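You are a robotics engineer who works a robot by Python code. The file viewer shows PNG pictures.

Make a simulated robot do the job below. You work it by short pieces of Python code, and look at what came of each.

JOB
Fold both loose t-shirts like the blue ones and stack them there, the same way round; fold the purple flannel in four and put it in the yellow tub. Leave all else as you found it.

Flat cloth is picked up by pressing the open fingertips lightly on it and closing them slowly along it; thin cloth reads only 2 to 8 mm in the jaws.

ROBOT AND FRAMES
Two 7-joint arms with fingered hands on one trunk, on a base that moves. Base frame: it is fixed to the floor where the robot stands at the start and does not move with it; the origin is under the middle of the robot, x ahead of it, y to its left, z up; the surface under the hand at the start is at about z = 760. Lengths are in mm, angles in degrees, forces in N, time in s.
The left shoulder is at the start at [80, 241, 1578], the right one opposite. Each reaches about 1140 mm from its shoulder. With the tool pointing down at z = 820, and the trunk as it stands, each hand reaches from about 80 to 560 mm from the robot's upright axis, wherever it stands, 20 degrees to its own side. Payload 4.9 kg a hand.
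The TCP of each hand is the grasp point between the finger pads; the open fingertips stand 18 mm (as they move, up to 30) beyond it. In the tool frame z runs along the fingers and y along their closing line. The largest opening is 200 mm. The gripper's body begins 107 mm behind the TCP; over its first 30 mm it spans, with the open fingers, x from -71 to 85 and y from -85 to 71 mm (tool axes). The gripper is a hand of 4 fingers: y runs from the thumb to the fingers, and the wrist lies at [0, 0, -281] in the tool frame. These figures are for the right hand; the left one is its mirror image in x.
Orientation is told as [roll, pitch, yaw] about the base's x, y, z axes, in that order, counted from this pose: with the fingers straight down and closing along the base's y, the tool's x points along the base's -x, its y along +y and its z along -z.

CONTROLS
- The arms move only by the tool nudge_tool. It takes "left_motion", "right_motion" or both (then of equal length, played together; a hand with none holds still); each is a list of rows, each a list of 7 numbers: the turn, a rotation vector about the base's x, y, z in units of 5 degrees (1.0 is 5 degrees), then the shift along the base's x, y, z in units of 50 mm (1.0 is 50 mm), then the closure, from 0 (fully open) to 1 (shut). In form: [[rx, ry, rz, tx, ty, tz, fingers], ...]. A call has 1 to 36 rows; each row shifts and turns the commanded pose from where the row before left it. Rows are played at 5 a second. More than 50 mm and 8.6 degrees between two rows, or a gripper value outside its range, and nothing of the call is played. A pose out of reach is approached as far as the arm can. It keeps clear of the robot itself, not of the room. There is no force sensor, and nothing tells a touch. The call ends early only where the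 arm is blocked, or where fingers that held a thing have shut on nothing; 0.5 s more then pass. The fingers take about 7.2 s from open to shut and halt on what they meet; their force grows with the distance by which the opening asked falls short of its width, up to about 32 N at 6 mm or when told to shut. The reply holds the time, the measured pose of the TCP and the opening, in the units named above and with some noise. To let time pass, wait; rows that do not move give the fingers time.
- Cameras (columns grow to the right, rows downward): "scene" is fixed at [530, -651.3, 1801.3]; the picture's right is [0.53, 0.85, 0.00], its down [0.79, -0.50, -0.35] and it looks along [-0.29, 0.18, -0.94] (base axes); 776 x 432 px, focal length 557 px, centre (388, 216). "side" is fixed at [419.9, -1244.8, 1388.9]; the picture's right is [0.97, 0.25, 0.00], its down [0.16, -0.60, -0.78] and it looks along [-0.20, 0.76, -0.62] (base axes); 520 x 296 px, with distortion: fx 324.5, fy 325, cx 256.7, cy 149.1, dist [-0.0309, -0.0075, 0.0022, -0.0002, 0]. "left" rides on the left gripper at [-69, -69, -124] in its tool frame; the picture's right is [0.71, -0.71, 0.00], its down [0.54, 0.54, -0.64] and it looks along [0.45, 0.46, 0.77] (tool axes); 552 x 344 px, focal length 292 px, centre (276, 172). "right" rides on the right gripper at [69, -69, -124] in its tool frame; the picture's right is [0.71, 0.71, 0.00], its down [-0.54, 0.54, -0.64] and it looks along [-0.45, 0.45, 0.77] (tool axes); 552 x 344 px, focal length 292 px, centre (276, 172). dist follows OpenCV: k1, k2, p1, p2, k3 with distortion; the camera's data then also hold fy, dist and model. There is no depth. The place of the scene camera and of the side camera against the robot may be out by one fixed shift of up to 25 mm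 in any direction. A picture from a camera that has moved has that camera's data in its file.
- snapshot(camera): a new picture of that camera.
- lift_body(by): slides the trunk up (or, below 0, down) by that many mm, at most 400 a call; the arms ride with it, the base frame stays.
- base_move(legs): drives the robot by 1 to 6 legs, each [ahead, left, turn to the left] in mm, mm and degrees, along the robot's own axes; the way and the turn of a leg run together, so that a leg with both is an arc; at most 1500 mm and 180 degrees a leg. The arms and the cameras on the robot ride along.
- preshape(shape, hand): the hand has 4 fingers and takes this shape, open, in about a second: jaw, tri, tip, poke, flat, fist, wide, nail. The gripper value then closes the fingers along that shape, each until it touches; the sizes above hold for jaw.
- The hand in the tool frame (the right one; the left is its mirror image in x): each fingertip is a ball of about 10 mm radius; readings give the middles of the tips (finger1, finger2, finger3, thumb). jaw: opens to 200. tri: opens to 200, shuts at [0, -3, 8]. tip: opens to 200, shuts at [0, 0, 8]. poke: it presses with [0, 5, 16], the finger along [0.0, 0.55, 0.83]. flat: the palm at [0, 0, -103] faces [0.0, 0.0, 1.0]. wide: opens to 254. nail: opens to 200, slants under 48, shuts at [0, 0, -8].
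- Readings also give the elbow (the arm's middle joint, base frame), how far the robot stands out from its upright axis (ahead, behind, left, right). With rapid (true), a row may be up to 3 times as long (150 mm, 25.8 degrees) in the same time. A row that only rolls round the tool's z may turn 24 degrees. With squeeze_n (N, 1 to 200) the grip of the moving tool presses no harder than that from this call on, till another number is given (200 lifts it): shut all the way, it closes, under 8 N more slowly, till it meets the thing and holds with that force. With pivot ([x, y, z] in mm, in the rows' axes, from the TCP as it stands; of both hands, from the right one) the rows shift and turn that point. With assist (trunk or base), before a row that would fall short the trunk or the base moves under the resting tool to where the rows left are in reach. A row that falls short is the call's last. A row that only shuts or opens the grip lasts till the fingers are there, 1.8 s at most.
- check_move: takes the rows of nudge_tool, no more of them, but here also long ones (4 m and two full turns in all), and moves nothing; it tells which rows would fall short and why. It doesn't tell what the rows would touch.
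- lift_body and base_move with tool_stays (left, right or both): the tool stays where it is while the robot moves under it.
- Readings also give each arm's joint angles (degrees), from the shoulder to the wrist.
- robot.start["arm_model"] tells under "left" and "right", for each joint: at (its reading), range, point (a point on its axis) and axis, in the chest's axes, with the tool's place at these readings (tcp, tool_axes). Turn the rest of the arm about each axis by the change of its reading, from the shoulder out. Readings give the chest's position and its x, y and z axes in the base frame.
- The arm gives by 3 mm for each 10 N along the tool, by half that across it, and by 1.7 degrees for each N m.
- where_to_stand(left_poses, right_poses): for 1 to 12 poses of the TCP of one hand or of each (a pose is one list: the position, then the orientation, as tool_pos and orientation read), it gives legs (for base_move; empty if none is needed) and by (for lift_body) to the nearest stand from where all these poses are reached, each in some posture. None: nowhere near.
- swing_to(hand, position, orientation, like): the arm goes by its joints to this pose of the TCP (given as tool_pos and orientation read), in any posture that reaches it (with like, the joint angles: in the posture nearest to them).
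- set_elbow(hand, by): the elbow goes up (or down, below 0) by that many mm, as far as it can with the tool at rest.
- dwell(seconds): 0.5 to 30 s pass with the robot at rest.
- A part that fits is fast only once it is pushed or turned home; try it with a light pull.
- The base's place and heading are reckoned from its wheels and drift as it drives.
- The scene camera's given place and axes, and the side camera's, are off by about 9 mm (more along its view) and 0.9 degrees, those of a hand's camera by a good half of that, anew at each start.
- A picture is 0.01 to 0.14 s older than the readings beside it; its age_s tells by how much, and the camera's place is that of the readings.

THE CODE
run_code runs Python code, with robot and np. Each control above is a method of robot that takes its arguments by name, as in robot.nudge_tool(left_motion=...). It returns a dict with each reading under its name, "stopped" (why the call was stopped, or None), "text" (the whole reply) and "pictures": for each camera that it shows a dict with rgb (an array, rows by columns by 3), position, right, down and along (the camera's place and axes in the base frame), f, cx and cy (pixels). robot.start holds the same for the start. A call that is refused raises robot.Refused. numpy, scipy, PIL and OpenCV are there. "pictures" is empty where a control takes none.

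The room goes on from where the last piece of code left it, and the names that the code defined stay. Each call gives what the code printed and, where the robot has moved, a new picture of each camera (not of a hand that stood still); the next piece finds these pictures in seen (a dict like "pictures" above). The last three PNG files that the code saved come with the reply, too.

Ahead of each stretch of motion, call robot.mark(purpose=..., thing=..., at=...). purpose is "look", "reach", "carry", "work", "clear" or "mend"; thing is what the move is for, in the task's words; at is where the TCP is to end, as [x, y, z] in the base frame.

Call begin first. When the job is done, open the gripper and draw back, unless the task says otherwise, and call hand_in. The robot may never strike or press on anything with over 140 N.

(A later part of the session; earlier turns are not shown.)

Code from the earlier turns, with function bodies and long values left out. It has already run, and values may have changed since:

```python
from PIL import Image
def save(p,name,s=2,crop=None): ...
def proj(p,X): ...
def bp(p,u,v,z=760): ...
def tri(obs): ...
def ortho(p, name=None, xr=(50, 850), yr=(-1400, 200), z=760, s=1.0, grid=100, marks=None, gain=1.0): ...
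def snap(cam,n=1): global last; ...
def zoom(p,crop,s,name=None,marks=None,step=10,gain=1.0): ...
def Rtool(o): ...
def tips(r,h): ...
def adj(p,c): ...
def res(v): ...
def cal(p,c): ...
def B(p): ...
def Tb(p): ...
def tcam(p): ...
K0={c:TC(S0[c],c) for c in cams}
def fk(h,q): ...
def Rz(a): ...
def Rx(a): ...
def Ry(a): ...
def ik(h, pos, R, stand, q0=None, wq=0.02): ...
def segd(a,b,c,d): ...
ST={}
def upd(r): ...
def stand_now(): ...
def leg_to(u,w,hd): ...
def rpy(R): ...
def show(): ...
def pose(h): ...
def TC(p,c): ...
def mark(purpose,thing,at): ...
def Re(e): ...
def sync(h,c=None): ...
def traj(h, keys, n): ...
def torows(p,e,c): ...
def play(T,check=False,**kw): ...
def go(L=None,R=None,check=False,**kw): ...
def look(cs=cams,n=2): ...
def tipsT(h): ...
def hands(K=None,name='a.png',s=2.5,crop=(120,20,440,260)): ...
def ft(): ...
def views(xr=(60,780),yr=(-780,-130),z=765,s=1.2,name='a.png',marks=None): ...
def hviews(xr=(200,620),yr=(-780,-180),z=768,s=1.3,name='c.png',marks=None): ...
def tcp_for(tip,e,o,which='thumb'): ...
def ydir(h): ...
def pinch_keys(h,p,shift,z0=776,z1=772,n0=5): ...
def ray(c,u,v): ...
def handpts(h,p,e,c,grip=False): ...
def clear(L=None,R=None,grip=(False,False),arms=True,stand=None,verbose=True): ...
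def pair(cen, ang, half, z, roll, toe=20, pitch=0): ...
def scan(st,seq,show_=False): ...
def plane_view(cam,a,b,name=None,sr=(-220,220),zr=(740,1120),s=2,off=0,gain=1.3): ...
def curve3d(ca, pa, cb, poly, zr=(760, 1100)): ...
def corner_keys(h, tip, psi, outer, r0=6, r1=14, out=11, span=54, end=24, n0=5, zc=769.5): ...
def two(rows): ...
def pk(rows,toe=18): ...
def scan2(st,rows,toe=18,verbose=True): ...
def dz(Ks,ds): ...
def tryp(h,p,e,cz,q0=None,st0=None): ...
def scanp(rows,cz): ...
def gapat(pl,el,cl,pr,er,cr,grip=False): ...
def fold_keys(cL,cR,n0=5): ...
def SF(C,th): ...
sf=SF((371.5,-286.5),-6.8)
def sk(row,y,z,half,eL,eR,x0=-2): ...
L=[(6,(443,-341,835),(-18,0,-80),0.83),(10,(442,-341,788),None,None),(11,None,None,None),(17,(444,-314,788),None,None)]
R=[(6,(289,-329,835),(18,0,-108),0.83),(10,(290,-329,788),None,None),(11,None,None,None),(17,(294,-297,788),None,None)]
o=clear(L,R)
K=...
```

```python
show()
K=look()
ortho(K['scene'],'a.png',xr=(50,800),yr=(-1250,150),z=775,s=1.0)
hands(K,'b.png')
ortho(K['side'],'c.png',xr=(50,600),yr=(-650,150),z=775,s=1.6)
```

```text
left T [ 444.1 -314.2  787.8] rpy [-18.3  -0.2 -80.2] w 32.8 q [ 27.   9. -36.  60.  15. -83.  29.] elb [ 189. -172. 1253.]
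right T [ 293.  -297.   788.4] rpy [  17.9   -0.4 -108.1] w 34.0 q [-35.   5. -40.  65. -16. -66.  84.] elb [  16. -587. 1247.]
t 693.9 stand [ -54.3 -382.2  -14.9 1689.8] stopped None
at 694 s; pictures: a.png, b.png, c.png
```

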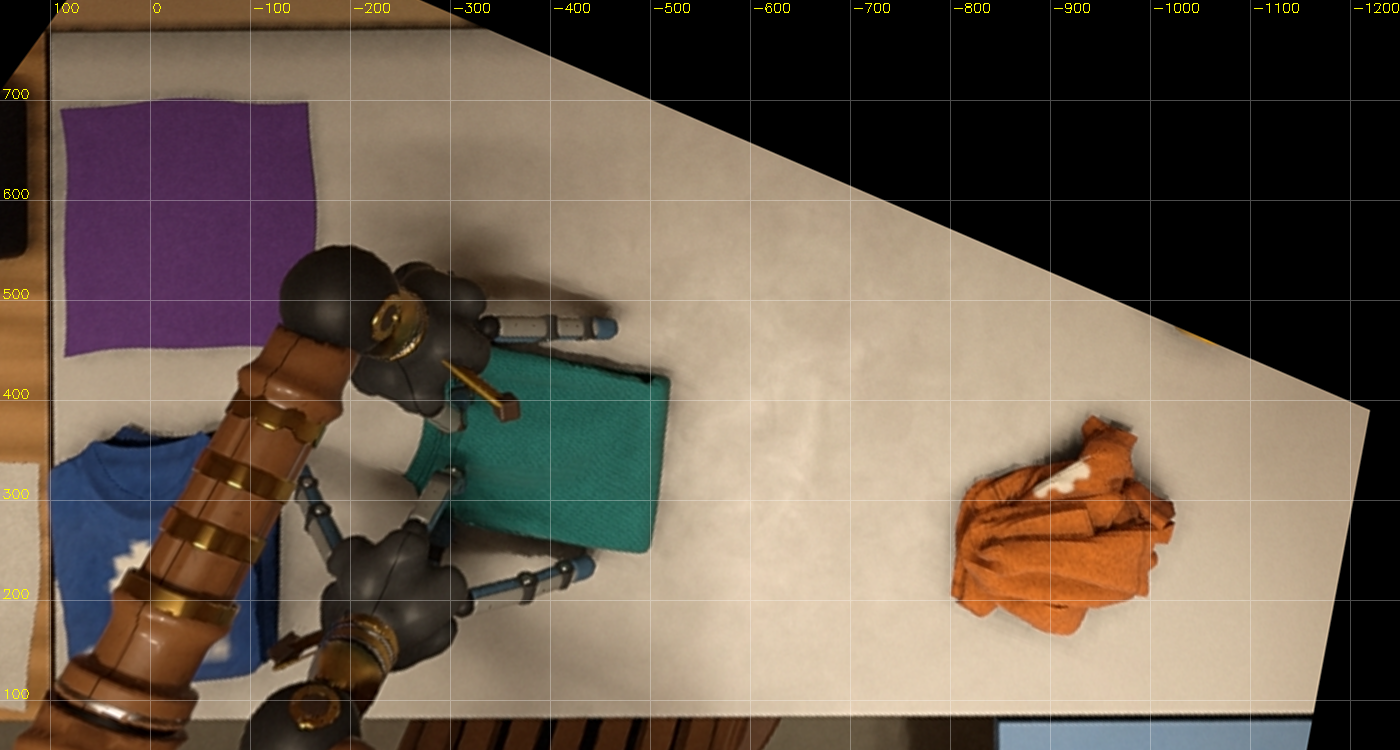

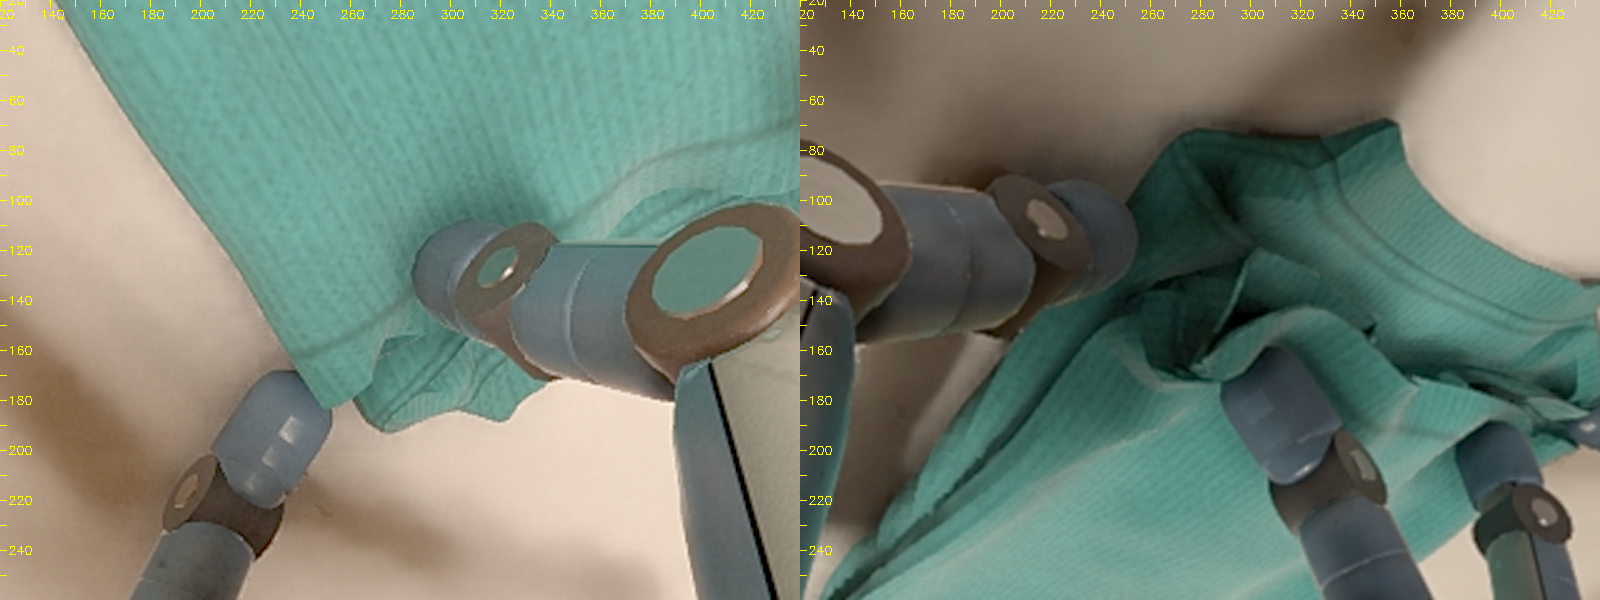

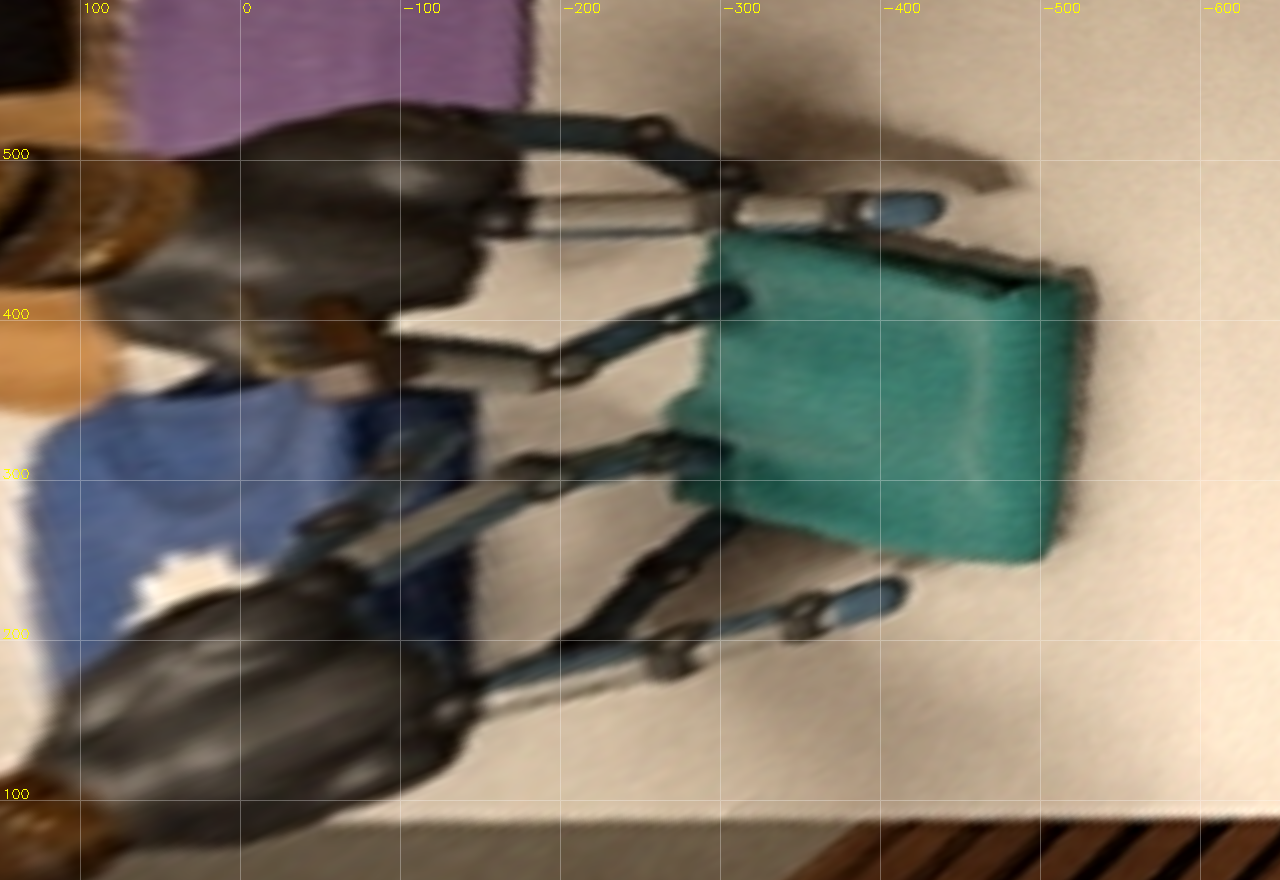

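```python
print(tipsT('left').round(),tipsT('right').round())
for nm,c,pts,z in (('L hem corner','left',[(250,182),(275,155),(345,110),(380,97),(238,160),(200,108)],780),('L shoulder','left',[(275,192),(320,188)],768),('R hem','right',[(245,147),(265,168),(290,170),(315,146),(360,180),(215,180),(170,230)],785),('R shoulder','right',[(275,72),(358,68),(252,105),(215,165),(170,215)],768)):
    print(nm,[bp(K[c],u,v,z)[:2].round() for u,v in pts])
def ck(h,tip,psi,outer,**k):
    ks=corner_keys(h,tip,psi,outer,**k); return ks
L=ck('left',(453,-324),-94,'f2',r0=18,r1=23,end=22,n0=3,out=12); R=ck('right',(281,-305),-95,'thumb',r0=18,r1=23,end=22,n0=3,out=12)
for k in L+R: print(k)
o=clear(L,R)
```

```text
[[ 474. -457.  800.]
 [ 466. -311.  772.]
 [ 424. -169.  800.]
 [ 418. -319.  788.]] [[ 335. -157.  800.]
 [ 320. -305.  789.]
 [ 244. -434.  802.]
 [ 271. -289.  772.]]
L hem corner [array([ 456., -311.]), array([ 436., -315.]), array([ 391., -310.]), array([ 372., -303.]), array([ 453., -326.]), array([ 449., -359.])]
L shoulder [array([ 452., -288.]), array([ 428., -270.])]
R hem [array([ 278., -296.]), array([ 296., -309.]), array([ 312., -307.]), array([ 315., -285.]), array([ 367., -305.]), array([ 272., -325.]), array([ 261., -384.])]
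R shoulder [array([ 281., -261.]), array([ 320., -244.]), array([ 279., -282.]), array([ 276., -332.]), array([ 263., -393.])]
(3, array([ 441.8, -323.2,  786. ]), (-18, 0, -94), 0.83)
(7, array([ 433.3, -322.6,  781.2]), (-19.5, 0, -94), 0.915)
(11, array([ 424.1, -322. ,  779.2]), (-23, 0, -94), 1.0)
(15, None, None, 1.0)
(3, array([ 292.2, -306. ,  786. ]), (18, 0, -95), 0.83)
(7, array([ 300.7, -306.7,  781.2]), (19.5, 0, -95), 0.915)
(11, array([ 309.9, -307.5,  779.2]), (23, 0, -95), 1.0)
(15, None, None, 1.0)
gap [35 34 32 32 32 32 30 29 29 28 29 31 31 31 31 31]
zmin 755.0 755.0
ikerr 0.0 0.0 L j6 -85.0 -83.0 j7 20.0 28.0 R j6 -65.0 -57.0 j7 68.0 86.0
at 694 s; pictures: none, as the robot has not moved
```

```python
L=[(2,(443,-321,794),(-18,0,-87),0.83)]+ck('left',(453,-326),-94,'f2',r0=18,r1=23,end=22,n0=5,out=12)
R=[(2,(290,-307,795),(18,0,-101),0.83)]+ck('right',(277,-315),-95,'thumb',r0=18,r1=23,end=22,n0=5,out=12)
o=clear(L,R)
if o[:,1].min()>5:
    mark('reach','green t-shirt',(424,-324,779))
    go(L,R,squeeze_n=10)
    K=look(); hands(K,'b.png'); ortho(K['side'],'c.png',xr=(150,550),yr=(-650,-50),z=775,s=1.6)
```

```text
gap [35 35 35 35 35 35 36 35 34 33 32 32 32 34 34 34 34 34]
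zmin 755.0 755.0
ikerr 0.0 0.0 L j6 -85.0 -83.0 j7 20.0 28.0 R j6 -65.0 -56.0 j7 67.0 86.0
left max step mm/deg 5.1 4.2 rows 17
right max step mm/deg 7.3 4.1 rows 17
left err [-0.2 -0.8  0.5]
right err [-1.   0.1  1.5]
left T [ 423.9 -324.7  779.7] rpy [-23.1  -0.3 -94.3] w 18.0 q [ 22.  13. -39.  52.  18. -84.  21.] elb [ 219. -181. 1262.]
right T [ 304.9 -317.4  780.7] rpy [ 22.9  -0.5 -95.4] w 19.2 q [-32.  -0. -37.  67. -24. -57.  71.] elb [ -17. -603. 1243.]
t 697.9 stand [ -54.3 -382.2  -14.9 1689.8] stopped None
at 699 s; pictures: scene, right, left, side, b.png, c.png
```

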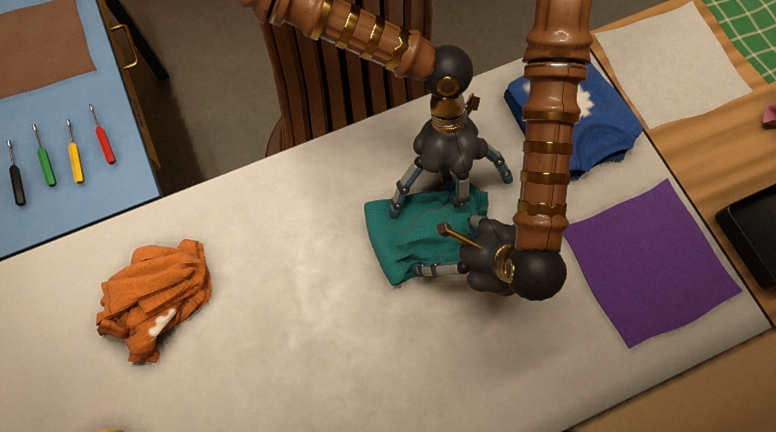

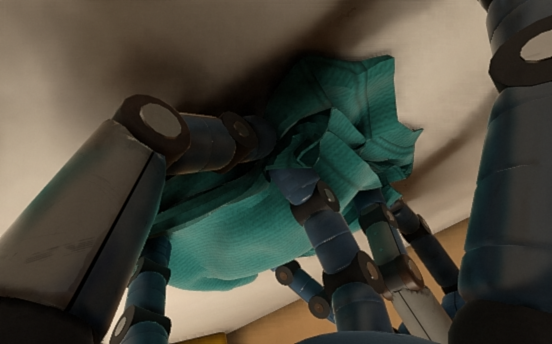

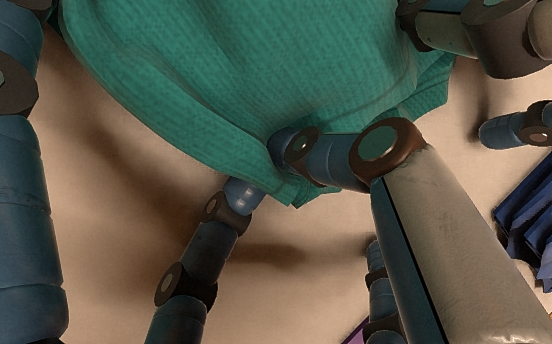

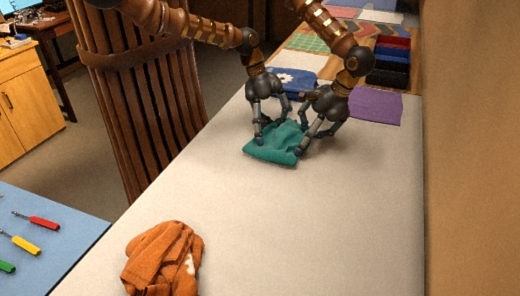

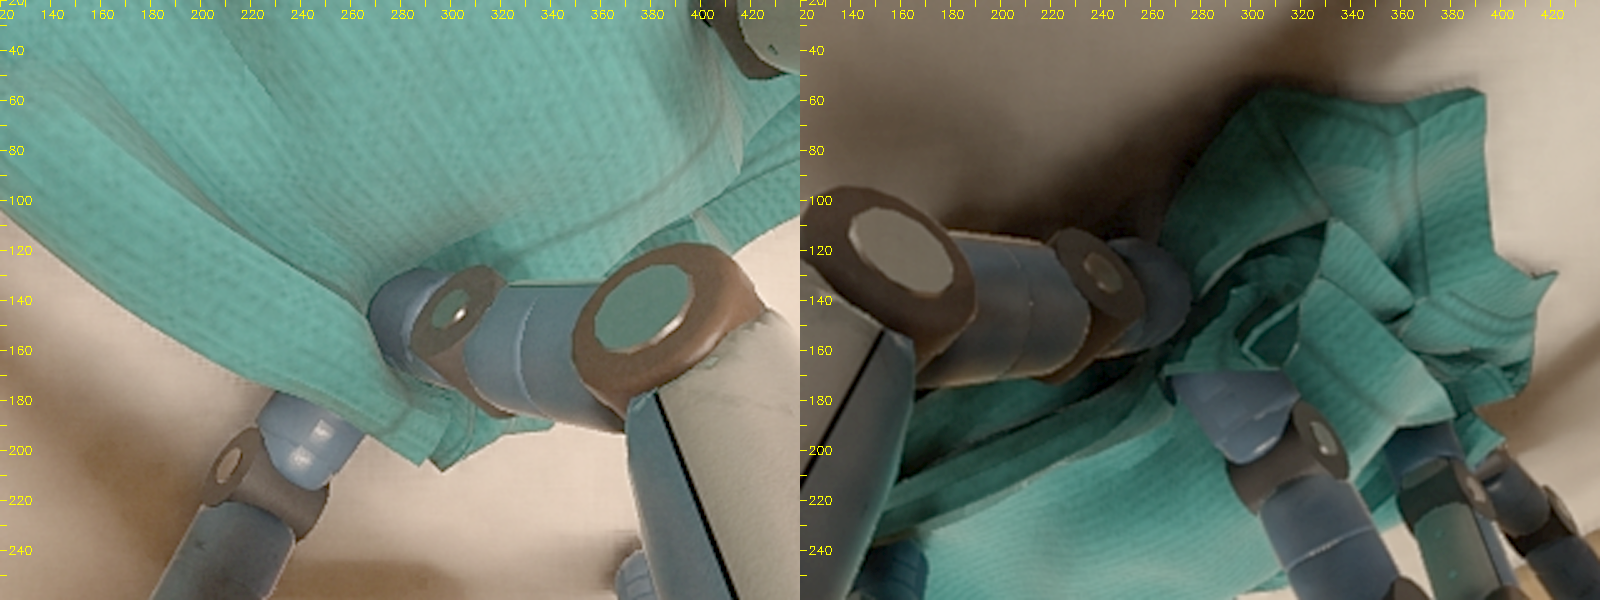

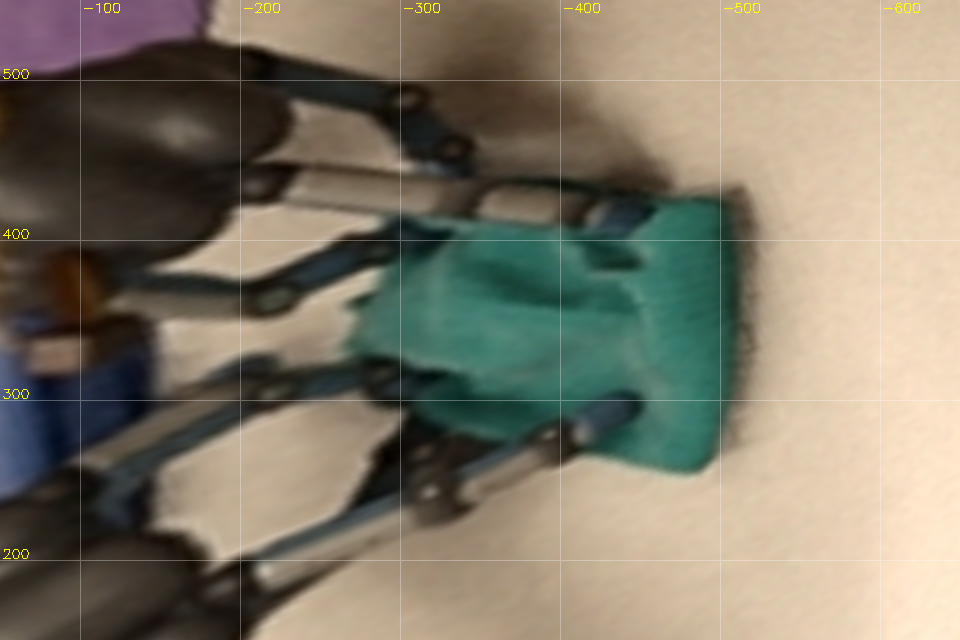

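```python
L,R=pk([(3,(364,-326),-3.5,62,810,23,3,0),(8,(358,-345),-2,66,890,22,10,-4),(14,(345,-320),8,68,1030,20,16,-8)])
o=clear(L,R,grip=(True,True))
```

```text
gap [34 35 37 39 41 42 44 45 47 48 49 49 49 50 50]
zmin 756.0 756.0
ikerr 0.0 0.0 L j6 -114.0 -85.0 j7 20.0 76.0 R j6 -74.0 -56.0 j7 39.0 72.0
at 699 s; pictures: none, as the robot has not moved
```

```python
for pit in (8,14):
    rows=[(3,(364,-326),-3.5,62,810,23,2,0),(8,(358,-345),-2,66,890,20,6,-4),(14,(335,-320),8,68,1020,17,pit,-6),(21,(235,-150),52,68,1040,17,pit+4,-8),(28,(135,-12),90,68,1030,17,pit+8,-8),(32,(160,-12),90,68,965,17,pit+10,-10),(36,(240,-12),90,68,905,17,pit+12,-12),(42,(306,-12),90,68,850,17,pit+12,-14)]
    L,R=pk(rows); o=clear(L,R,grip=(True,True)); print(o[:,6].round(),o[:,7].round(),o[:,8].round(),o[:,9].round(),o[:,4:6].max(1).round())
    scan2(stand_now(),rows)
```

```text
gap [34 35 37 39 40 41 41 41 42 38 31 27 40 40 40 40 39 38 38 39 41 42 41 40 39 39 41 42 43 44 44 45 46 46 47 48 48 49 49 50 50 50 50]
zmin 756.0 756.0
ikerr 0.1 0.0 L j6 -114.0 -85.0 j7 20.0 90.0 R j6 -87.0 -56.0 j7 -34.0 72.0
[ -85.  -86.  -88.  -91.  -93.  -95.  -98. -100. -103. -106. -109. -113. -114. -114. -114. -114. -113. -112. -110. -107. -105. -103. -101.  -99.  -97.  -96.  -94.  -94.
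  -94.  -94.  -93.  -92.  -91.  -91.  -91.  -91.  -90.  -90.  -89.  -88.  -87.  -86.  -86.] [20. 21. 22. 23. 24. 26. 28. 30. 31. 32. 33. 33. 47. 56. 61. 64. 69. 75. 79. 83. 85. 87. 88. 88. 89. 88. 88. 88. 89. 89. 89. 89. 89. 89. 90. 90. 90. 90. 90. 90. 89. 89.
 89.] [-56. -56. -57. -57. -58. -59. -61. -63. -65. -68. -71. -75. -79. -81. -82. -83. -83. -83. -83. -84. -85. -85. -86. -86. -87. -87. -87. -87. -86. -85. -83. -80. -78.
 -75. -73. -71. -68. -66. -64. -61. -58. -57. -56.] [ 72.  70.  67.  64.  61.  59.  56.  54.  52.  50.  48.  46.  44.  41.  39.  37.  33.  29.  24.  19.  15.  11.   8.   4.   0.  -3.  -6.  -8.  -9.  -9. -10. -12. -13.
 -14. -17. -19. -21. -23. -25. -28. -31. -33. -34.] [0. 0. 0. 0. 0. 0. 0. 0. 0. 0. 0. 0. 0. 0. 0. 0. 0. 0. 0. 0. 0. 0. 0. 0. 0. 0. 0. 0. 0. 0. 0. 0. 0. 0. 0. 0. 0. 0. 0. 0. 0. 0. 0.]
l    0 [ 24  10 -39  60  14 -91  23] elb [ 204 -181 1256]  r    0 [-30  -5 -34  75 -23 -57  64] elb [ -46 -616 1242]  
l    0 [  25    5  -38   78    8 -103   31] elb [ 163 -185 1247]  r    0 [-29 -13 -28  94 -18 -65  53] elb [-103 -634 1246]  
l    0 [  89  -25  -72  105  -30 -114    8] elb [  77 -354 1280]  r    0 [-31 -16 -27 115 -12 -82  40] elb [-123 -643 1250]  
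l    0 [ 105  -32  -42  122  -32 -114    4] elb [ 118 -386 1296]  r    0 [-37  -9 -32 111   4 -85  11] elb [ -73 -630 1243]  
l   30 [ 106  -21  -15  119  -15 -114   19] elb [ 101 -292 1257]  r    0 [-46  10 -37  92  25 -86  -9] elb [  47 -557 1257]  
l    5 [ 106  -15  -19  106  -13 -114   27] elb [ 103 -249 1248]  r    0 [-46  12 -36  81  28 -78 -13] elb [  59 -552 1260]  
l    0 [ 103   -8  -28   91   -7 -110   45] elb [ 107 -195 1242]  r    0 [-47  20 -33  61  37 -69 -22] elb [ 112 -520 1283]  
l    0 [  97    1  -33   75    4 -102   58] elb [ 117 -135 1243]  r    0 [-53  32 -28  32  46 -56 -34] elb [ 164 -456 1332]  
gap [ 34  35  37  39  40  41  41  41  42  41  38  40 -45 -64 -70 -71 -72 -74 -77 -79 -82 -85 -92 -92 -81 -67 -55 -50 -46 -41 -34 -24 -10  10  37  50  51  51  52  52  53  53
  53]
zmin 756.0 756.0
ikerr 36.8 1.9 L j6 -114.0 -85.0 j7 6.0 64.0 R j6 -87.0 -54.0 j7 -47.0 72.0
[ -85.  -86.  -88.  -91.  -93.  -95.  -98. -100. -103. -106. -110. -114. -114. -114. -114. -114. -114. -114. -114. -114. -114. -114. -114. -114. -114. -114. -114. -114.
 -114. -114. -114. -114. -114. -114. -114. -114. -113. -111. -110. -108. -106. -105. -104.] [20. 21. 22. 23. 24. 26. 28. 29. 31. 33. 34. 36. 16. 11. 10. 10. 10.  9.  9.  8.  7.  6.  8. 11. 13. 15. 18. 19. 21. 22. 25. 27. 30. 34. 39. 45. 49. 53. 56. 59. 62. 64.
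 64.] [-56. -56. -57. -57. -58. -60. -61. -63. -65. -67. -70. -72. -75. -77. -77. -78. -78. -79. -80. -82. -83. -84. -85. -86. -87. -87. -87. -87. -87. -86. -84. -81. -78.
 -76. -74. -72. -70. -67. -65. -62. -59. -55. -54.] [ 72.  70.  67.  64.  61.  59.  56.  54.  52.  50.  47.  44.  41.  39.  36.  34.  30.  26.  21.  16.  12.   9.   5.   2.  -2.  -5.  -8. -10. -11. -11. -12. -14. -15.
 -17. -20. -23. -26. -28. -31. -35. -39. -45. -47.] [ 0.  0.  0.  0.  0.  0.  0.  0.  0.  0.  0.  0.  0.  0.  0.  0.  0.  0.  0.  0.  0.  1.  7. 14. 21. 27. 32. 36. 37. 34. 28. 21. 14.  9.  5.  0.  0.  0.  0.  0.  0.  0.
  2.]
l    0 [ 24  10 -39  60  14 -91  23] elb [ 204 -181 1256]  r    0 [-30  -5 -34  75 -23 -57  64] elb [ -46 -616 1242]  
l    0 [  25    5  -38   78    8 -103   31] elb [ 163 -185 1247]  r    0 [-29 -13 -28  94 -18 -65  53] elb [-103 -634 1246]  
l    0 [  91  -26  -76  102  -36 -114   10] elb [  83 -361 1283]  r    0 [-30 -18 -24 116  -6 -77  37] elb [-141 -649 1254]  
l    1 [ 106  -32  -46  119  -39 -114    6] elb [ 122 -385 1297]  r    0 [-37  -9 -28 111  11 -84   9] elb [ -76 -633 1243]  
l   37 [ 106  -20  -18  118  -21 -114   21] elb [ 104 -290 1257]  r    0 [-47  11 -34  89  32 -87 -11] elb [  54 -554 1259]  
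l   14 [ 106  -14  -22  104  -18 -114   30] elb [ 105 -246 1247]  r    0 [-47  13 -33  77  35 -79 -16] elb [  67 -547 1263]  
l    0 [ 102   -4  -31   86   -7 -113   49] elb [ 110 -172 1241]  r    0 [-48  22 -29  55  43 -70 -26] elb [ 124 -509 1291]  
l    0 [  93    5  -34   70    5 -104   64] elb [ 127 -106 1247]  r    2 [-58  41 -20  11  55 -54 -48] elb [ 189 -405 1379]
at 699 s; pictures: none, as the robot has not moved
```

```python
rows=[(3,(364,-326),-3.5,62,810,22,2,0),(8,(358,-345),-2,66,890,17,6,-4),(14,(335,-320),10,68,1015,12,6,-6),(21,(240,-155),52,68,1035,13,6,-8),(28,(135,-12),90,68,1025,15,10,-8),(32,(160,-12),90,68,965,17,16,-10),(36,(240,-12),90,68,905,17,20,-12),(42,(306,-12),90,68,850,17,22,-14)]
L,R=pk(rows); o=clear(L,R,grip=(True,True)); print(o[:,6].round(),o[:,7].round(),o[:,4:6].max(1).round())
scan2(stand_now(),rows)
```

```text
gap [ 34  34  36  37  37  36  36  35  33  22  12   6   4  -8 -30 -35 -38 -41 -44 -47 -48 -52 -58 -73 -89 -82 -78 -72 -68 -67 -65 -53 -36 -15  11  39  48  49  50  50  51  51
  51]
zmin 756.0 756.0
ikerr 15.5 0.0 L j6 -114.0 -85.0 j7 8.0 60.0 R j6 -91.0 -56.0 j7 -37.0 72.0
[ -85.  -86.  -88.  -90.  -93.  -95.  -97.  -99. -101. -104. -107. -109. -112. -114. -114. -114. -114. -114. -114. -114. -114. -114. -114. -114. -114. -114. -114. -114.
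 -114. -114. -114. -114. -114. -113. -112. -111. -110. -109. -107. -106. -104. -103. -103.] [20. 21. 22. 23. 24. 26. 28. 29. 30. 31. 31. 32. 32. 29. 23. 22. 21. 20. 19. 19. 18. 17. 15. 12.  8. 11. 13. 15. 17. 18. 21. 23. 26. 30. 35. 40. 45. 48. 52. 55. 58. 60.
 60.] [ 0.  0.  0.  0.  0.  0.  0.  0.  0.  0.  0.  0.  0.  0.  0.  0.  0.  0.  0.  0.  0.  0.  0.  0.  0.  6. 10. 14. 15. 15. 12.  7.  2.  0.  0.  0.  0.  0.  0.  0.  0.  0.
  0.]
l    0 [ 24   9 -39  62  13 -90  23] elb [ 197 -181 1254]  r    0 [-30  -5 -34  75 -22 -58  63] elb [ -44 -616 1242]  
l    0 [  25    3  -38   81    5 -101   30] elb [ 146 -187 1245]  r    0 [-28 -12 -28  94 -15 -68  50] elb [ -95 -632 1245]  
l    0 [  64  -14  -59  108  -14 -114   23] elb [  56 -264 1251]  r    0 [-30 -13 -27 113  -8 -88  37] elb [-100 -635 1246]  
l    0 [  79  -28  -26  125  -14 -114   17] elb [  30 -337 1276]  r    0 [-38  -5 -35 109   0 -91  14] elb [ -49 -618 1242]  
l   15 [ 106  -21  -12  120  -10 -114   17] elb [  99 -291 1257]  r    0 [-47  11 -41  92  19 -87  -6] elb [  49 -553 1258]  
l    2 [ 106  -15  -18  107  -12 -114   26] elb [ 103 -250 1248]  r    0 [-45  12 -38  82  26 -77 -12] elb [  57 -554 1259]  
l    0 [ 102   -7  -27   91   -6 -110   45] elb [ 107 -195 1242]  r    0 [-46  20 -34  61  37 -68 -21] elb [ 114 -521 1283]  
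l    0 [  95    2  -33   73    4 -103   60] elb [ 120 -125 1244]  r    0 [-54  34 -27  27  50 -56 -37] elb [ 171 -445 1341]
at 699 s; pictures: none, as the robot has not moved
```

```python
def pk2(rows):
    # (row,(cu,cw),ang,half,z,rollL,rollR,pitch,toe[,cl])
    L=[];R=[]
    for r in rows:
        (pl,el),(pr,er)=pair(r[1],r[2],r[3],r[4],0,toe=r[8],pitch=r[7]); c=r[9] if len(r)>9 else None
        L.append((r[0],pl,(-r[5],el[1],el[2]),c)); R.append((r[0],pr,(r[6],er[1],er[2]),c))
    return L,R
rows=[(3,(364,-326),-3.5,62,810,21,23,1,0),(8,(358,-345),-2,66,890,14,23,2,-3),(14,(335,-320),12,68,1005,7,23,0,-5),(21,(245,-160),52,68,1025,10,20,0,-8),(28,(138,-12),90,68,1020,15,17,6,-8),(32,(160,-12),90,68,965,17,17,14,-10),(36,(240,-12),90,68,905,17,17,20,-12),(42,(306,-12),90,68,850,17,17,22,-14)]
L,R=pk2(rows); o=clear(L,R,grip=(True,True)); print(o[:,6].round(),o[:,7].round(),o[:,4:6].max(1).round())
L,R=pk2(rows[:5]); go(L,R,check=True)
```

```text
gap [ 34  34  36  37  37  37  37  34  24  13   3  -3  -4  -5  -2   1   1   0  -2  -4  -7  -9 -11 -12 -11  -9  -7  18  37  40  41  43  44  45  46  47  48  49  50  50  51  51
  51]
zmin 756.0 756.0
ikerr 0.0 0.0 L j6 -114.0 -85.0 j7 20.0 58.0 R j6 -84.0 -56.0 j7 -37.0 72.0
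[ -85.  -86.  -88.  -90.  -92.  -93.  -95.  -97.  -98. -100. -102. -104. -105. -106. -107. -107. -108. -108. -108. -108. -108. -108. -109. -109. -111. -112. -114. -114.
 -114. -114. -114. -114. -113. -113. -112. -111. -110. -109. -107. -106. -104. -103. -103.] [20. 20. 21. 22. 22. 23. 24. 25. 25. 26. 26. 26. 27. 28. 29. 30. 31. 31. 31. 31. 31. 31. 31. 31. 30. 30. 30. 37. 42. 45. 47. 48. 49. 50. 52. 54. 55. 56. 56. 57. 57. 58.
 58.] [0. 0. 0. 0. 0. 0. 0. 0. 0. 0. 0. 0. 0. 0. 0. 0. 0. 0. 0. 0. 0. 0. 0. 0. 0. 0. 0. 0. 0. 0. 0. 0. 0. 0. 0. 0. 0. 0. 0. 0. 0. 0. 0.]
left max step mm/deg 41.8 7.4 rows 28
right max step mm/deg 28.2 7.3 rows 28
every row is in reach
left fingertips at the last pose, as now bent (base frame): [[261.0, 31.0, 1003.0], [144.0, 38.0, 1015.0], [29.0, 30.0, 1027.0], [144.0, 18.0, 1019.0]]
right fingertips at the last pose, as now bent (base frame): [[15.0, -69.0, 1027.0], [129.0, -92.0, 1021.0], [239.0, -133.0, 1004.0], [122.0, -112.0, 1012.0]]
at 699 s; pictures: scene, side
```

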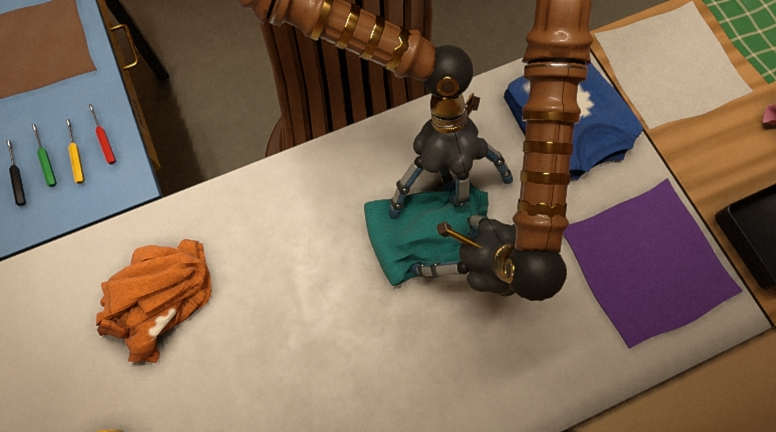

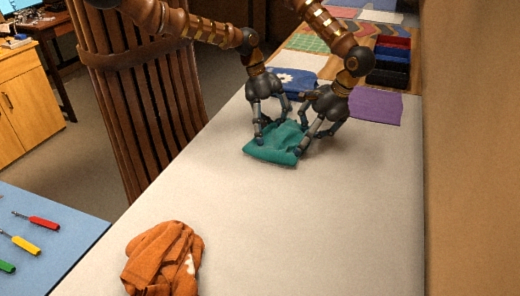

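```python
rows=[(3,(364,-326),-3.5,62,810,22,23,2,0),(9,(352,-345),0,67,915,19,21,6,-4),(17,(265,-190),46,68,935,17,20,6,-8),(25,(140,-12),90,68,995,15,17,6,-8),(29,(160,-12),90,68,965,17,17,14,-10),(33,(240,-12),90,68,905,17,17,20,-12),(39,(306,-12),90,68,850,17,17,22,-14)]
L,R=pk2(rows); o=clear(L,R,grip=(True,True)); print(o[:,6].round(),o[:,7].round(),o[:,4:6].max(1).round())
```

```text
gap [34 35 36 38 39 40 40 41 42 42 40 37 35 33 33 33 33 31 27 21 14  8  4  1  0 -1  2 10 40 44 45 46 47 48 49 50 50 51 51 51]
zmin 756.0 756.0
ikerr 0.0 0.0 L j6 -114.0 -85.0 j7 20.0 58.0 R j6 -81.0 -56.0 j7 -37.0 72.0
[ -85.  -86.  -88.  -90.  -93.  -96. -100. -103. -105. -106. -106. -107. -107. -107. -107. -106. -106. -106. -106. -107. -107. -109. -110. -111. -112. -113. -113. -114.
 -114. -114. -114. -113. -111. -110. -109. -107. -106. -104. -103. -103.] [20. 21. 22. 23. 24. 25. 27. 28. 30. 32. 33. 33. 34. 34. 34. 34. 34. 34. 34. 34. 33. 33. 32. 31. 31. 32. 33. 34. 41. 44. 46. 49. 51. 53. 54. 55. 57. 57. 58. 58.] [0. 0. 0. 0. 0. 0. 0. 0. 0. 0. 0. 0. 0. 0. 0. 0. 0. 0. 0. 0. 0. 0. 0. 0. 0. 0. 0. 0. 0. 0. 0. 0. 0. 0. 0. 0. 0. 0. 0. 0.]
at 699 s; pictures: none, as the robot has not moved
```

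```python
rows=[(3,(364,-326),-3.5,62,810,22,23,2,0),(10,(352,-345),0,67,920,19,21,6,-4)]
L,R=pk2(rows); o=clear(L,R,grip=(True,True))
mark('carry','green t-shirt',(419,-345,1010))
r=go(L,R)
if ST['left_width']>8 and ST['right_width']>8:
    upd(robot.lift_body(by=90)); sync('left'); sync('right'); show()
K=look(); hands(K,'b.png',s=1.5,crop=(0,0,552,344)); zoom(K['side'],(200,20,400,200),5,'c.png',gain=1.4); zoom(K['scene'],(330,60,630,330),3.5,'a.png',gain=1.4)
```

```text
gap [34 35 37 38 39 40 41 42 43 41 41]
zmin 756.0 756.0
ikerr 0.0 0.0 L j6 -107.0 -85.0 j7 20.0 32.0 R j6 -67.0 -56.0 j7 49.0 72.0
left max step mm/deg 21.2 1.7 rows 10
right max step mm/deg 21.7 1.1 rows 10
left err [-0.4 -0.8  0.2]
right err [-0.4 -0.2  0.2]
left T [ 418.6 -345.8  920.2] rpy [-18.8   6.  -86.3] w 17.2 q [  25.    3.  -37.   85.    7. -106.   33.] elb [ 144. -185. 1245.]
right T [ 284.6 -345.2  920.2] rpy [ 21.1   5.7 -94.1] w 16.0 q [-27. -16. -28. 100. -19. -67.  48.] elb [-130. -635. 1250.]
t 701.1 stand [ -54.3 -382.2  -14.9 1689.8] stopped None
left T [ 419.6 -345.9 1010.1] rpy [-18.9   6.  -86.3] w 16.8 q [  27.    3.  -40.   85.    7. -106.   33.] elb [ 146. -184. 1336.]
right T [ 284.1 -345.5 1009.9] rpy [ 21.1   5.7 -94.1] w 16.0 q [-28. -16. -27. 100. -19. -67.  48.] elb [-129. -637. 1340.]
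t 702.8 stand [ -54.3 -382.2  -14.9 1780.1] stopped None
at 703 s; pictures: scene, right, left, side, b.png, c.png, a.png
```

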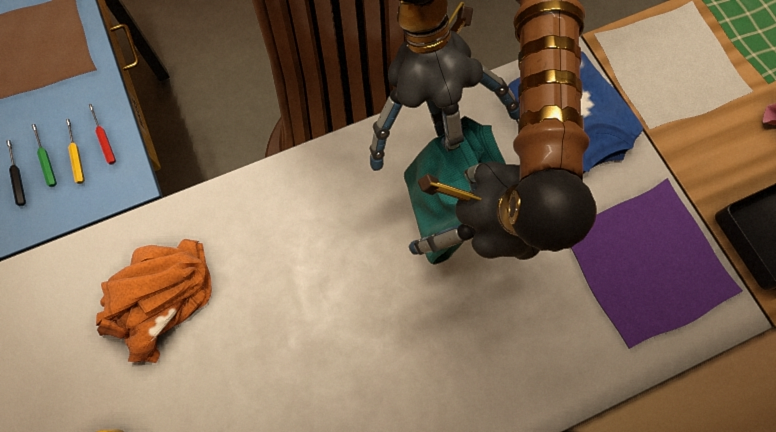

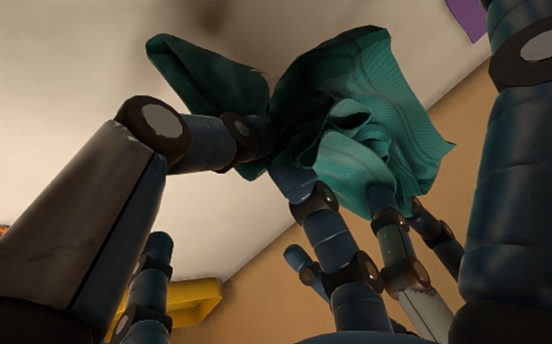

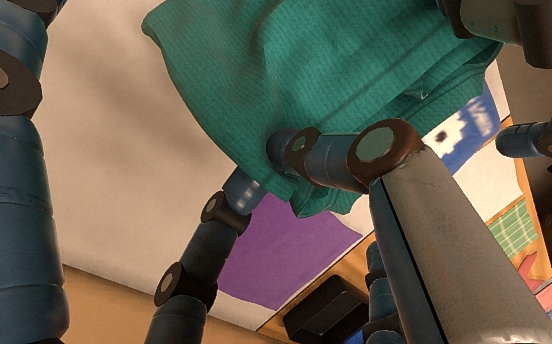

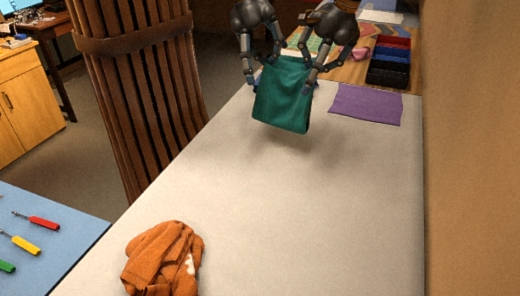

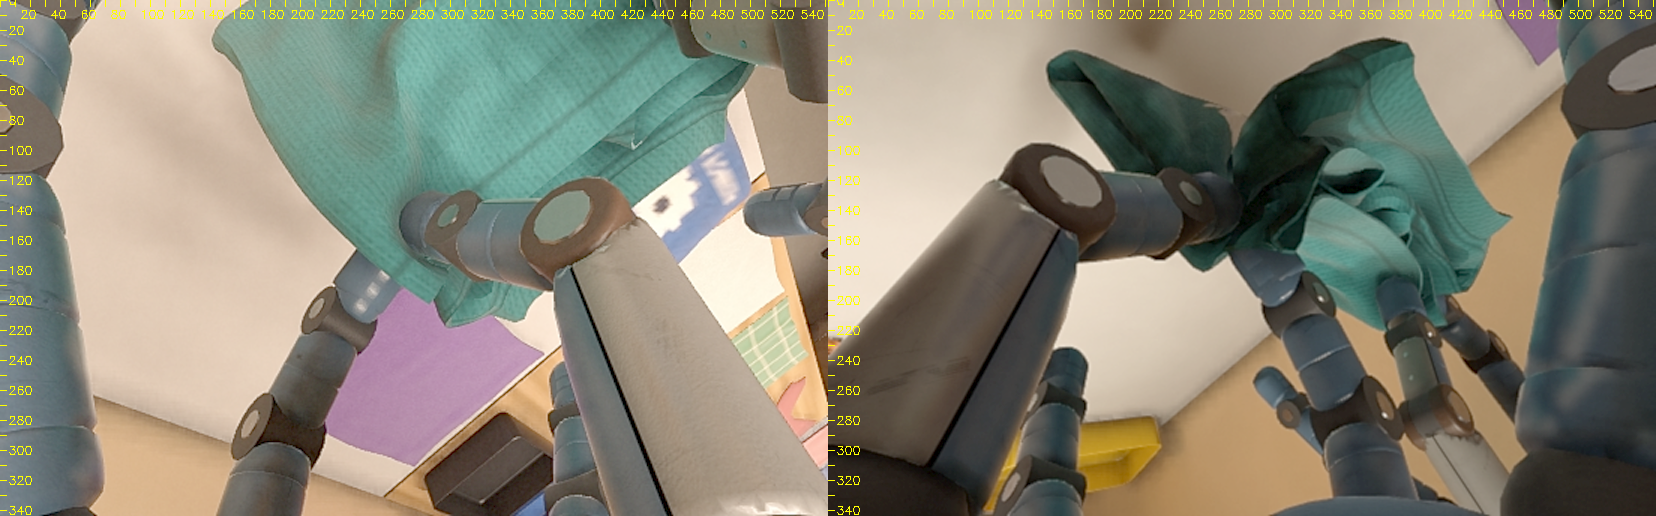

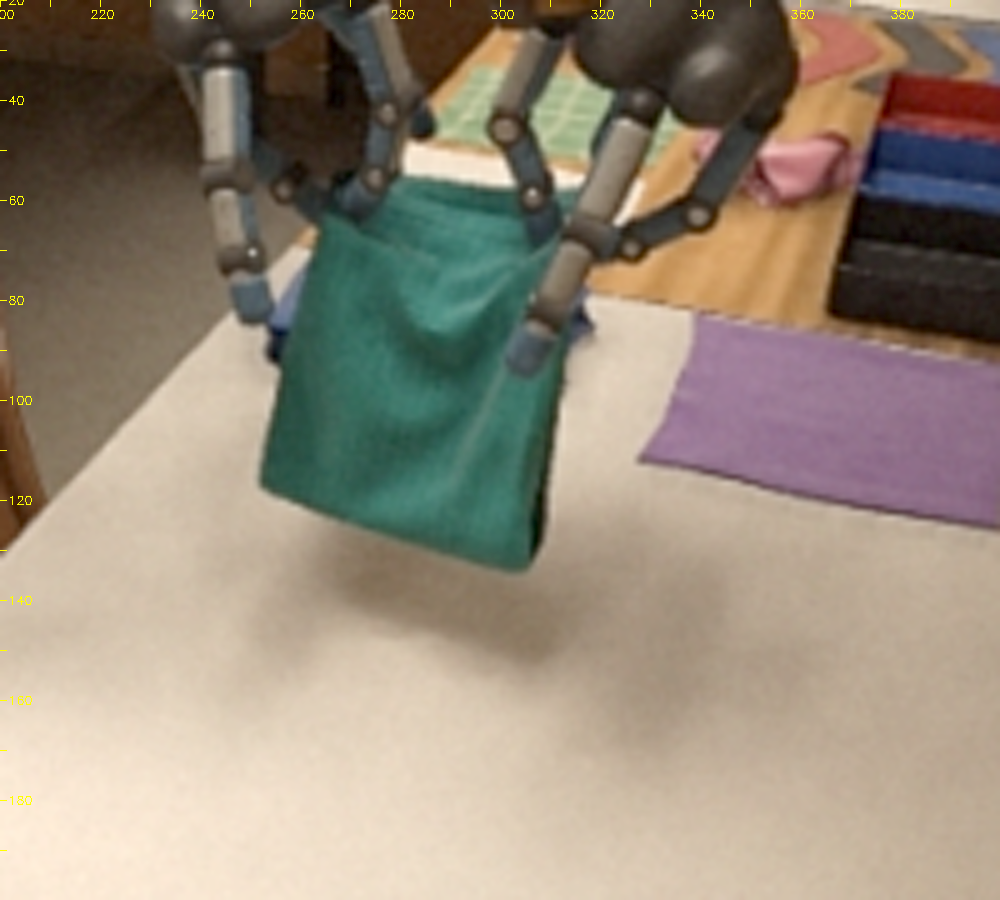

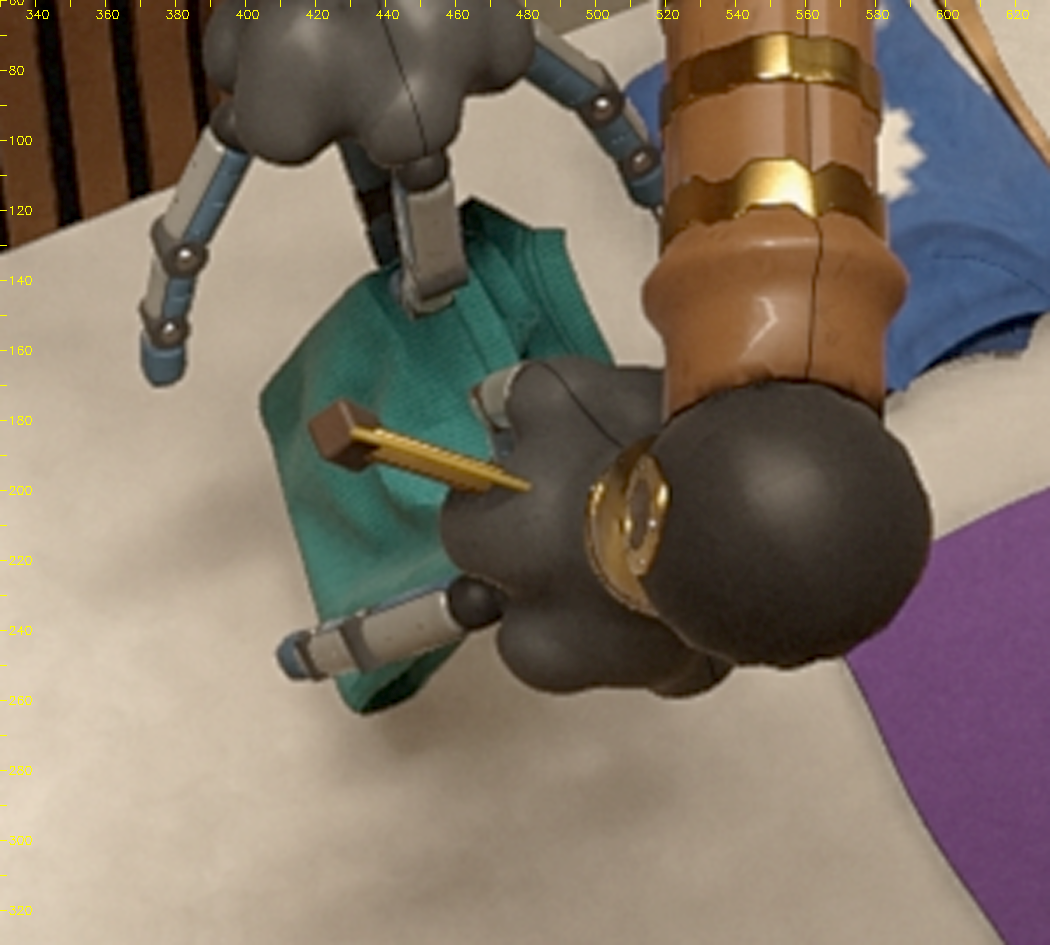

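```python
print(tri([(K['side'],252.5,117),(K['scene'],404,176),(K['right'],148,40)]))
print(tri([(K['side'],305,134),(K['scene'],433,263),(K['left'],143,22)]))
print(tri([(K['scene'],491,126),(K['right'],388,30)]))
print(tri([(K['scene'],465,117),(K['right'],300,62)]))
print(tipsT('left').round(),tipsT('right').round())
ortho(K['scene'],'a.png',xr=(50,450),yr=(-250,200),z=792,s=2)
ortho(K0['scene'],'b.png',xr=(50,450),yr=(-250,200),z=792,s=2)
```

```text
(array([ 251.7, -395.8,  832.3]), [3.637961942487475, 5.837408004665477, 3.9982133045429933])
(array([ 427.1, -426.6,  838.1]), [2.668973191870234, 3.328753083329812, 5.204311151535494])
(array([ 292.4, -268. ,  998.1]), [2.4784926182001463, 2.4784926182003355])
(array([ 263.4, -300.8, 1001.7]), [2.2390650965668506, 2.2390650965667738])
[[ 425. -460.  992.]
 [ 426. -345. 1005.]
 [ 410. -230. 1017.]
 [ 406. -347. 1010.]] [[ 295. -229. 1015.]
 [ 294. -346. 1010.]
 [ 278. -460.  993.]
 [ 275. -344. 1001.]]
at 703 s; pictures: a.png, b.png
```

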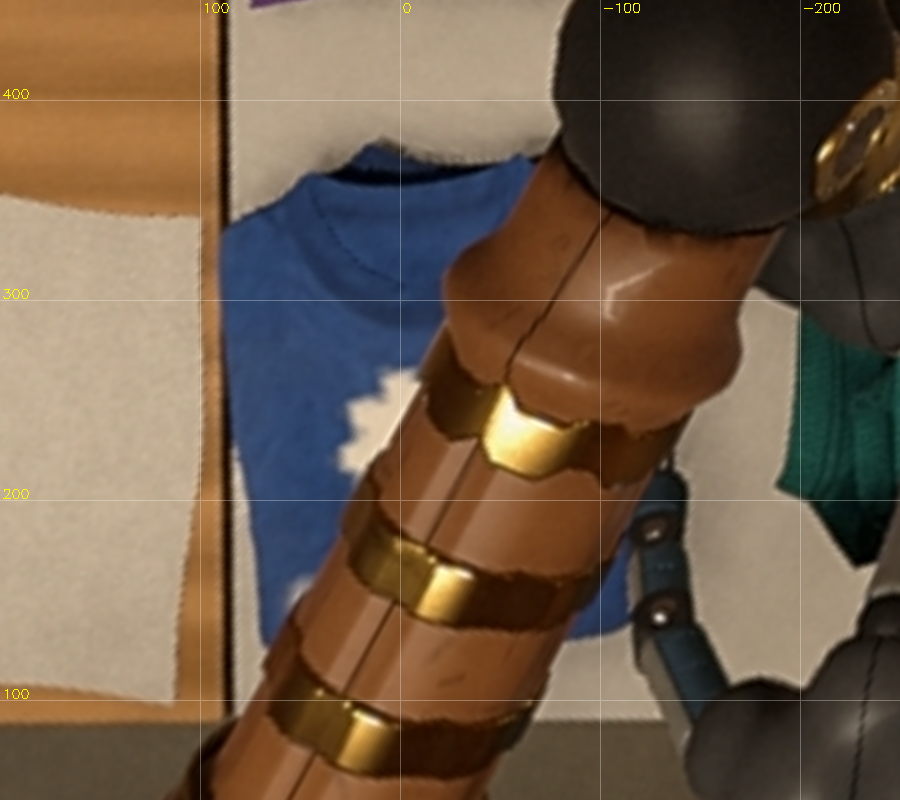

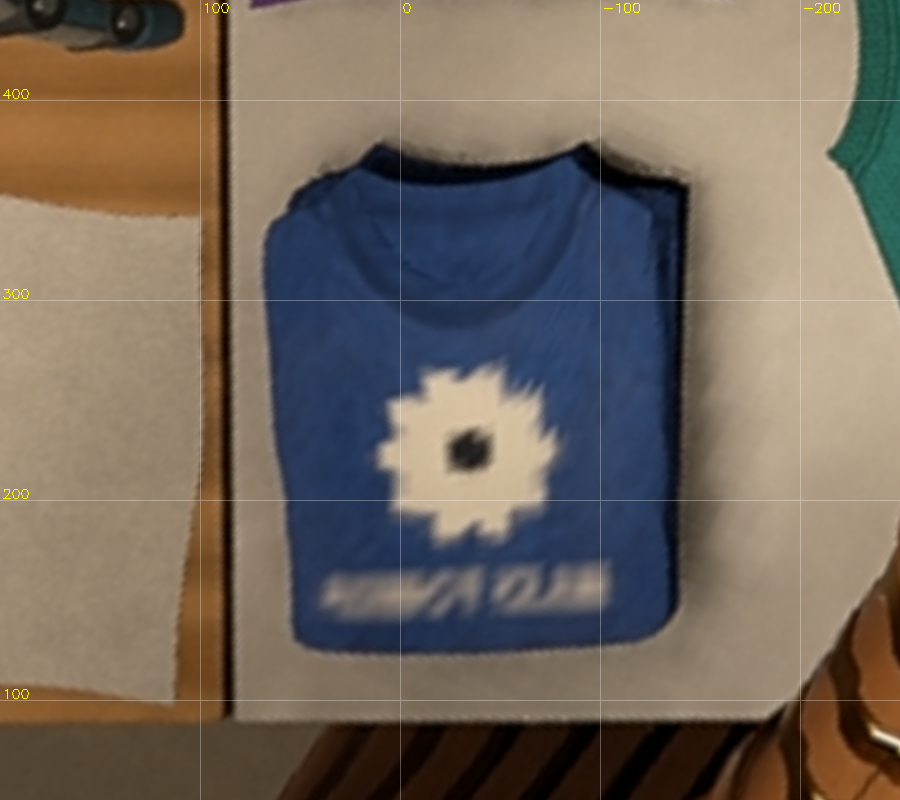

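```python
rows=[(8,(255,-180),48,67,1018,18,20,10,-7),(17,(105,-12),97,67,1010,17,17,22,-10),(21,(140,-12),97,67,955,17,17,26,-12),(25,(205,-12),97,67,915,17,17,28,-14),(29,(260,-10),97,67,880,17,17,28,-16)]
L,R=pk2(rows); o=clear(L,R,grip=(True,True)); print(o[:,6].round(),o[:,7].round(),o[:,4:6].max(1).round())
L,R=pk2(rows[:2]); r=go(L,R,check=True)
```

```text
gap [41 40 38 36 36 37 39 41 42 42 41 39 38 38 39 36 34 35 41 47 48 49 50 51 51 52 53 50 48 48]
zmin 808.0 808.0
ikerr 0.0 32.6 L j6 -112.0 -96.0 j7 32.0 61.0 R j6 -74.0 -48.0 j7 -52.0 49.0
[-107. -107. -107. -108. -108. -108. -108. -108. -108. -107. -108. -108. -108. -109. -110. -111. -111. -112. -111. -110. -108. -107. -106. -105. -104. -102. -101.  -99.
  -97.  -96.] [32. 32. 32. 32. 32. 33. 33. 34. 35. 36. 36. 37. 37. 37. 37. 38. 38. 39. 40. 42. 44. 46. 48. 51. 53. 55. 57. 59. 61. 61.] [ 0.  0.  0.  0.  0.  0.  0.  0.  0.  0.  0.  0.  0.  0.  0.  0.  0.  0.  0.  0.  0.  0.  0.  0.  0.  0.  8. 19. 29. 33.]
left max step mm/deg 40.9 8.5 rows 17
right max step mm/deg 26.6 7.5 rows 17
every row is in reach
left fingertips at the last pose, as now bent (base frame): [[207.0, 52.0, 962.0], [100.0, 43.0, 1005.0], [-5.0, 17.0, 1048.0], [105.0, 23.0, 1009.0]]
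right fingertips at the last pose, as now bent (base frame): [[-5.0, -75.0, 1048.0], [104.0, -88.0, 1010.0], [206.0, -116.0, 961.0], [97.0, -107.0, 1003.0]]
at 703 s; pictures: scene, side
```

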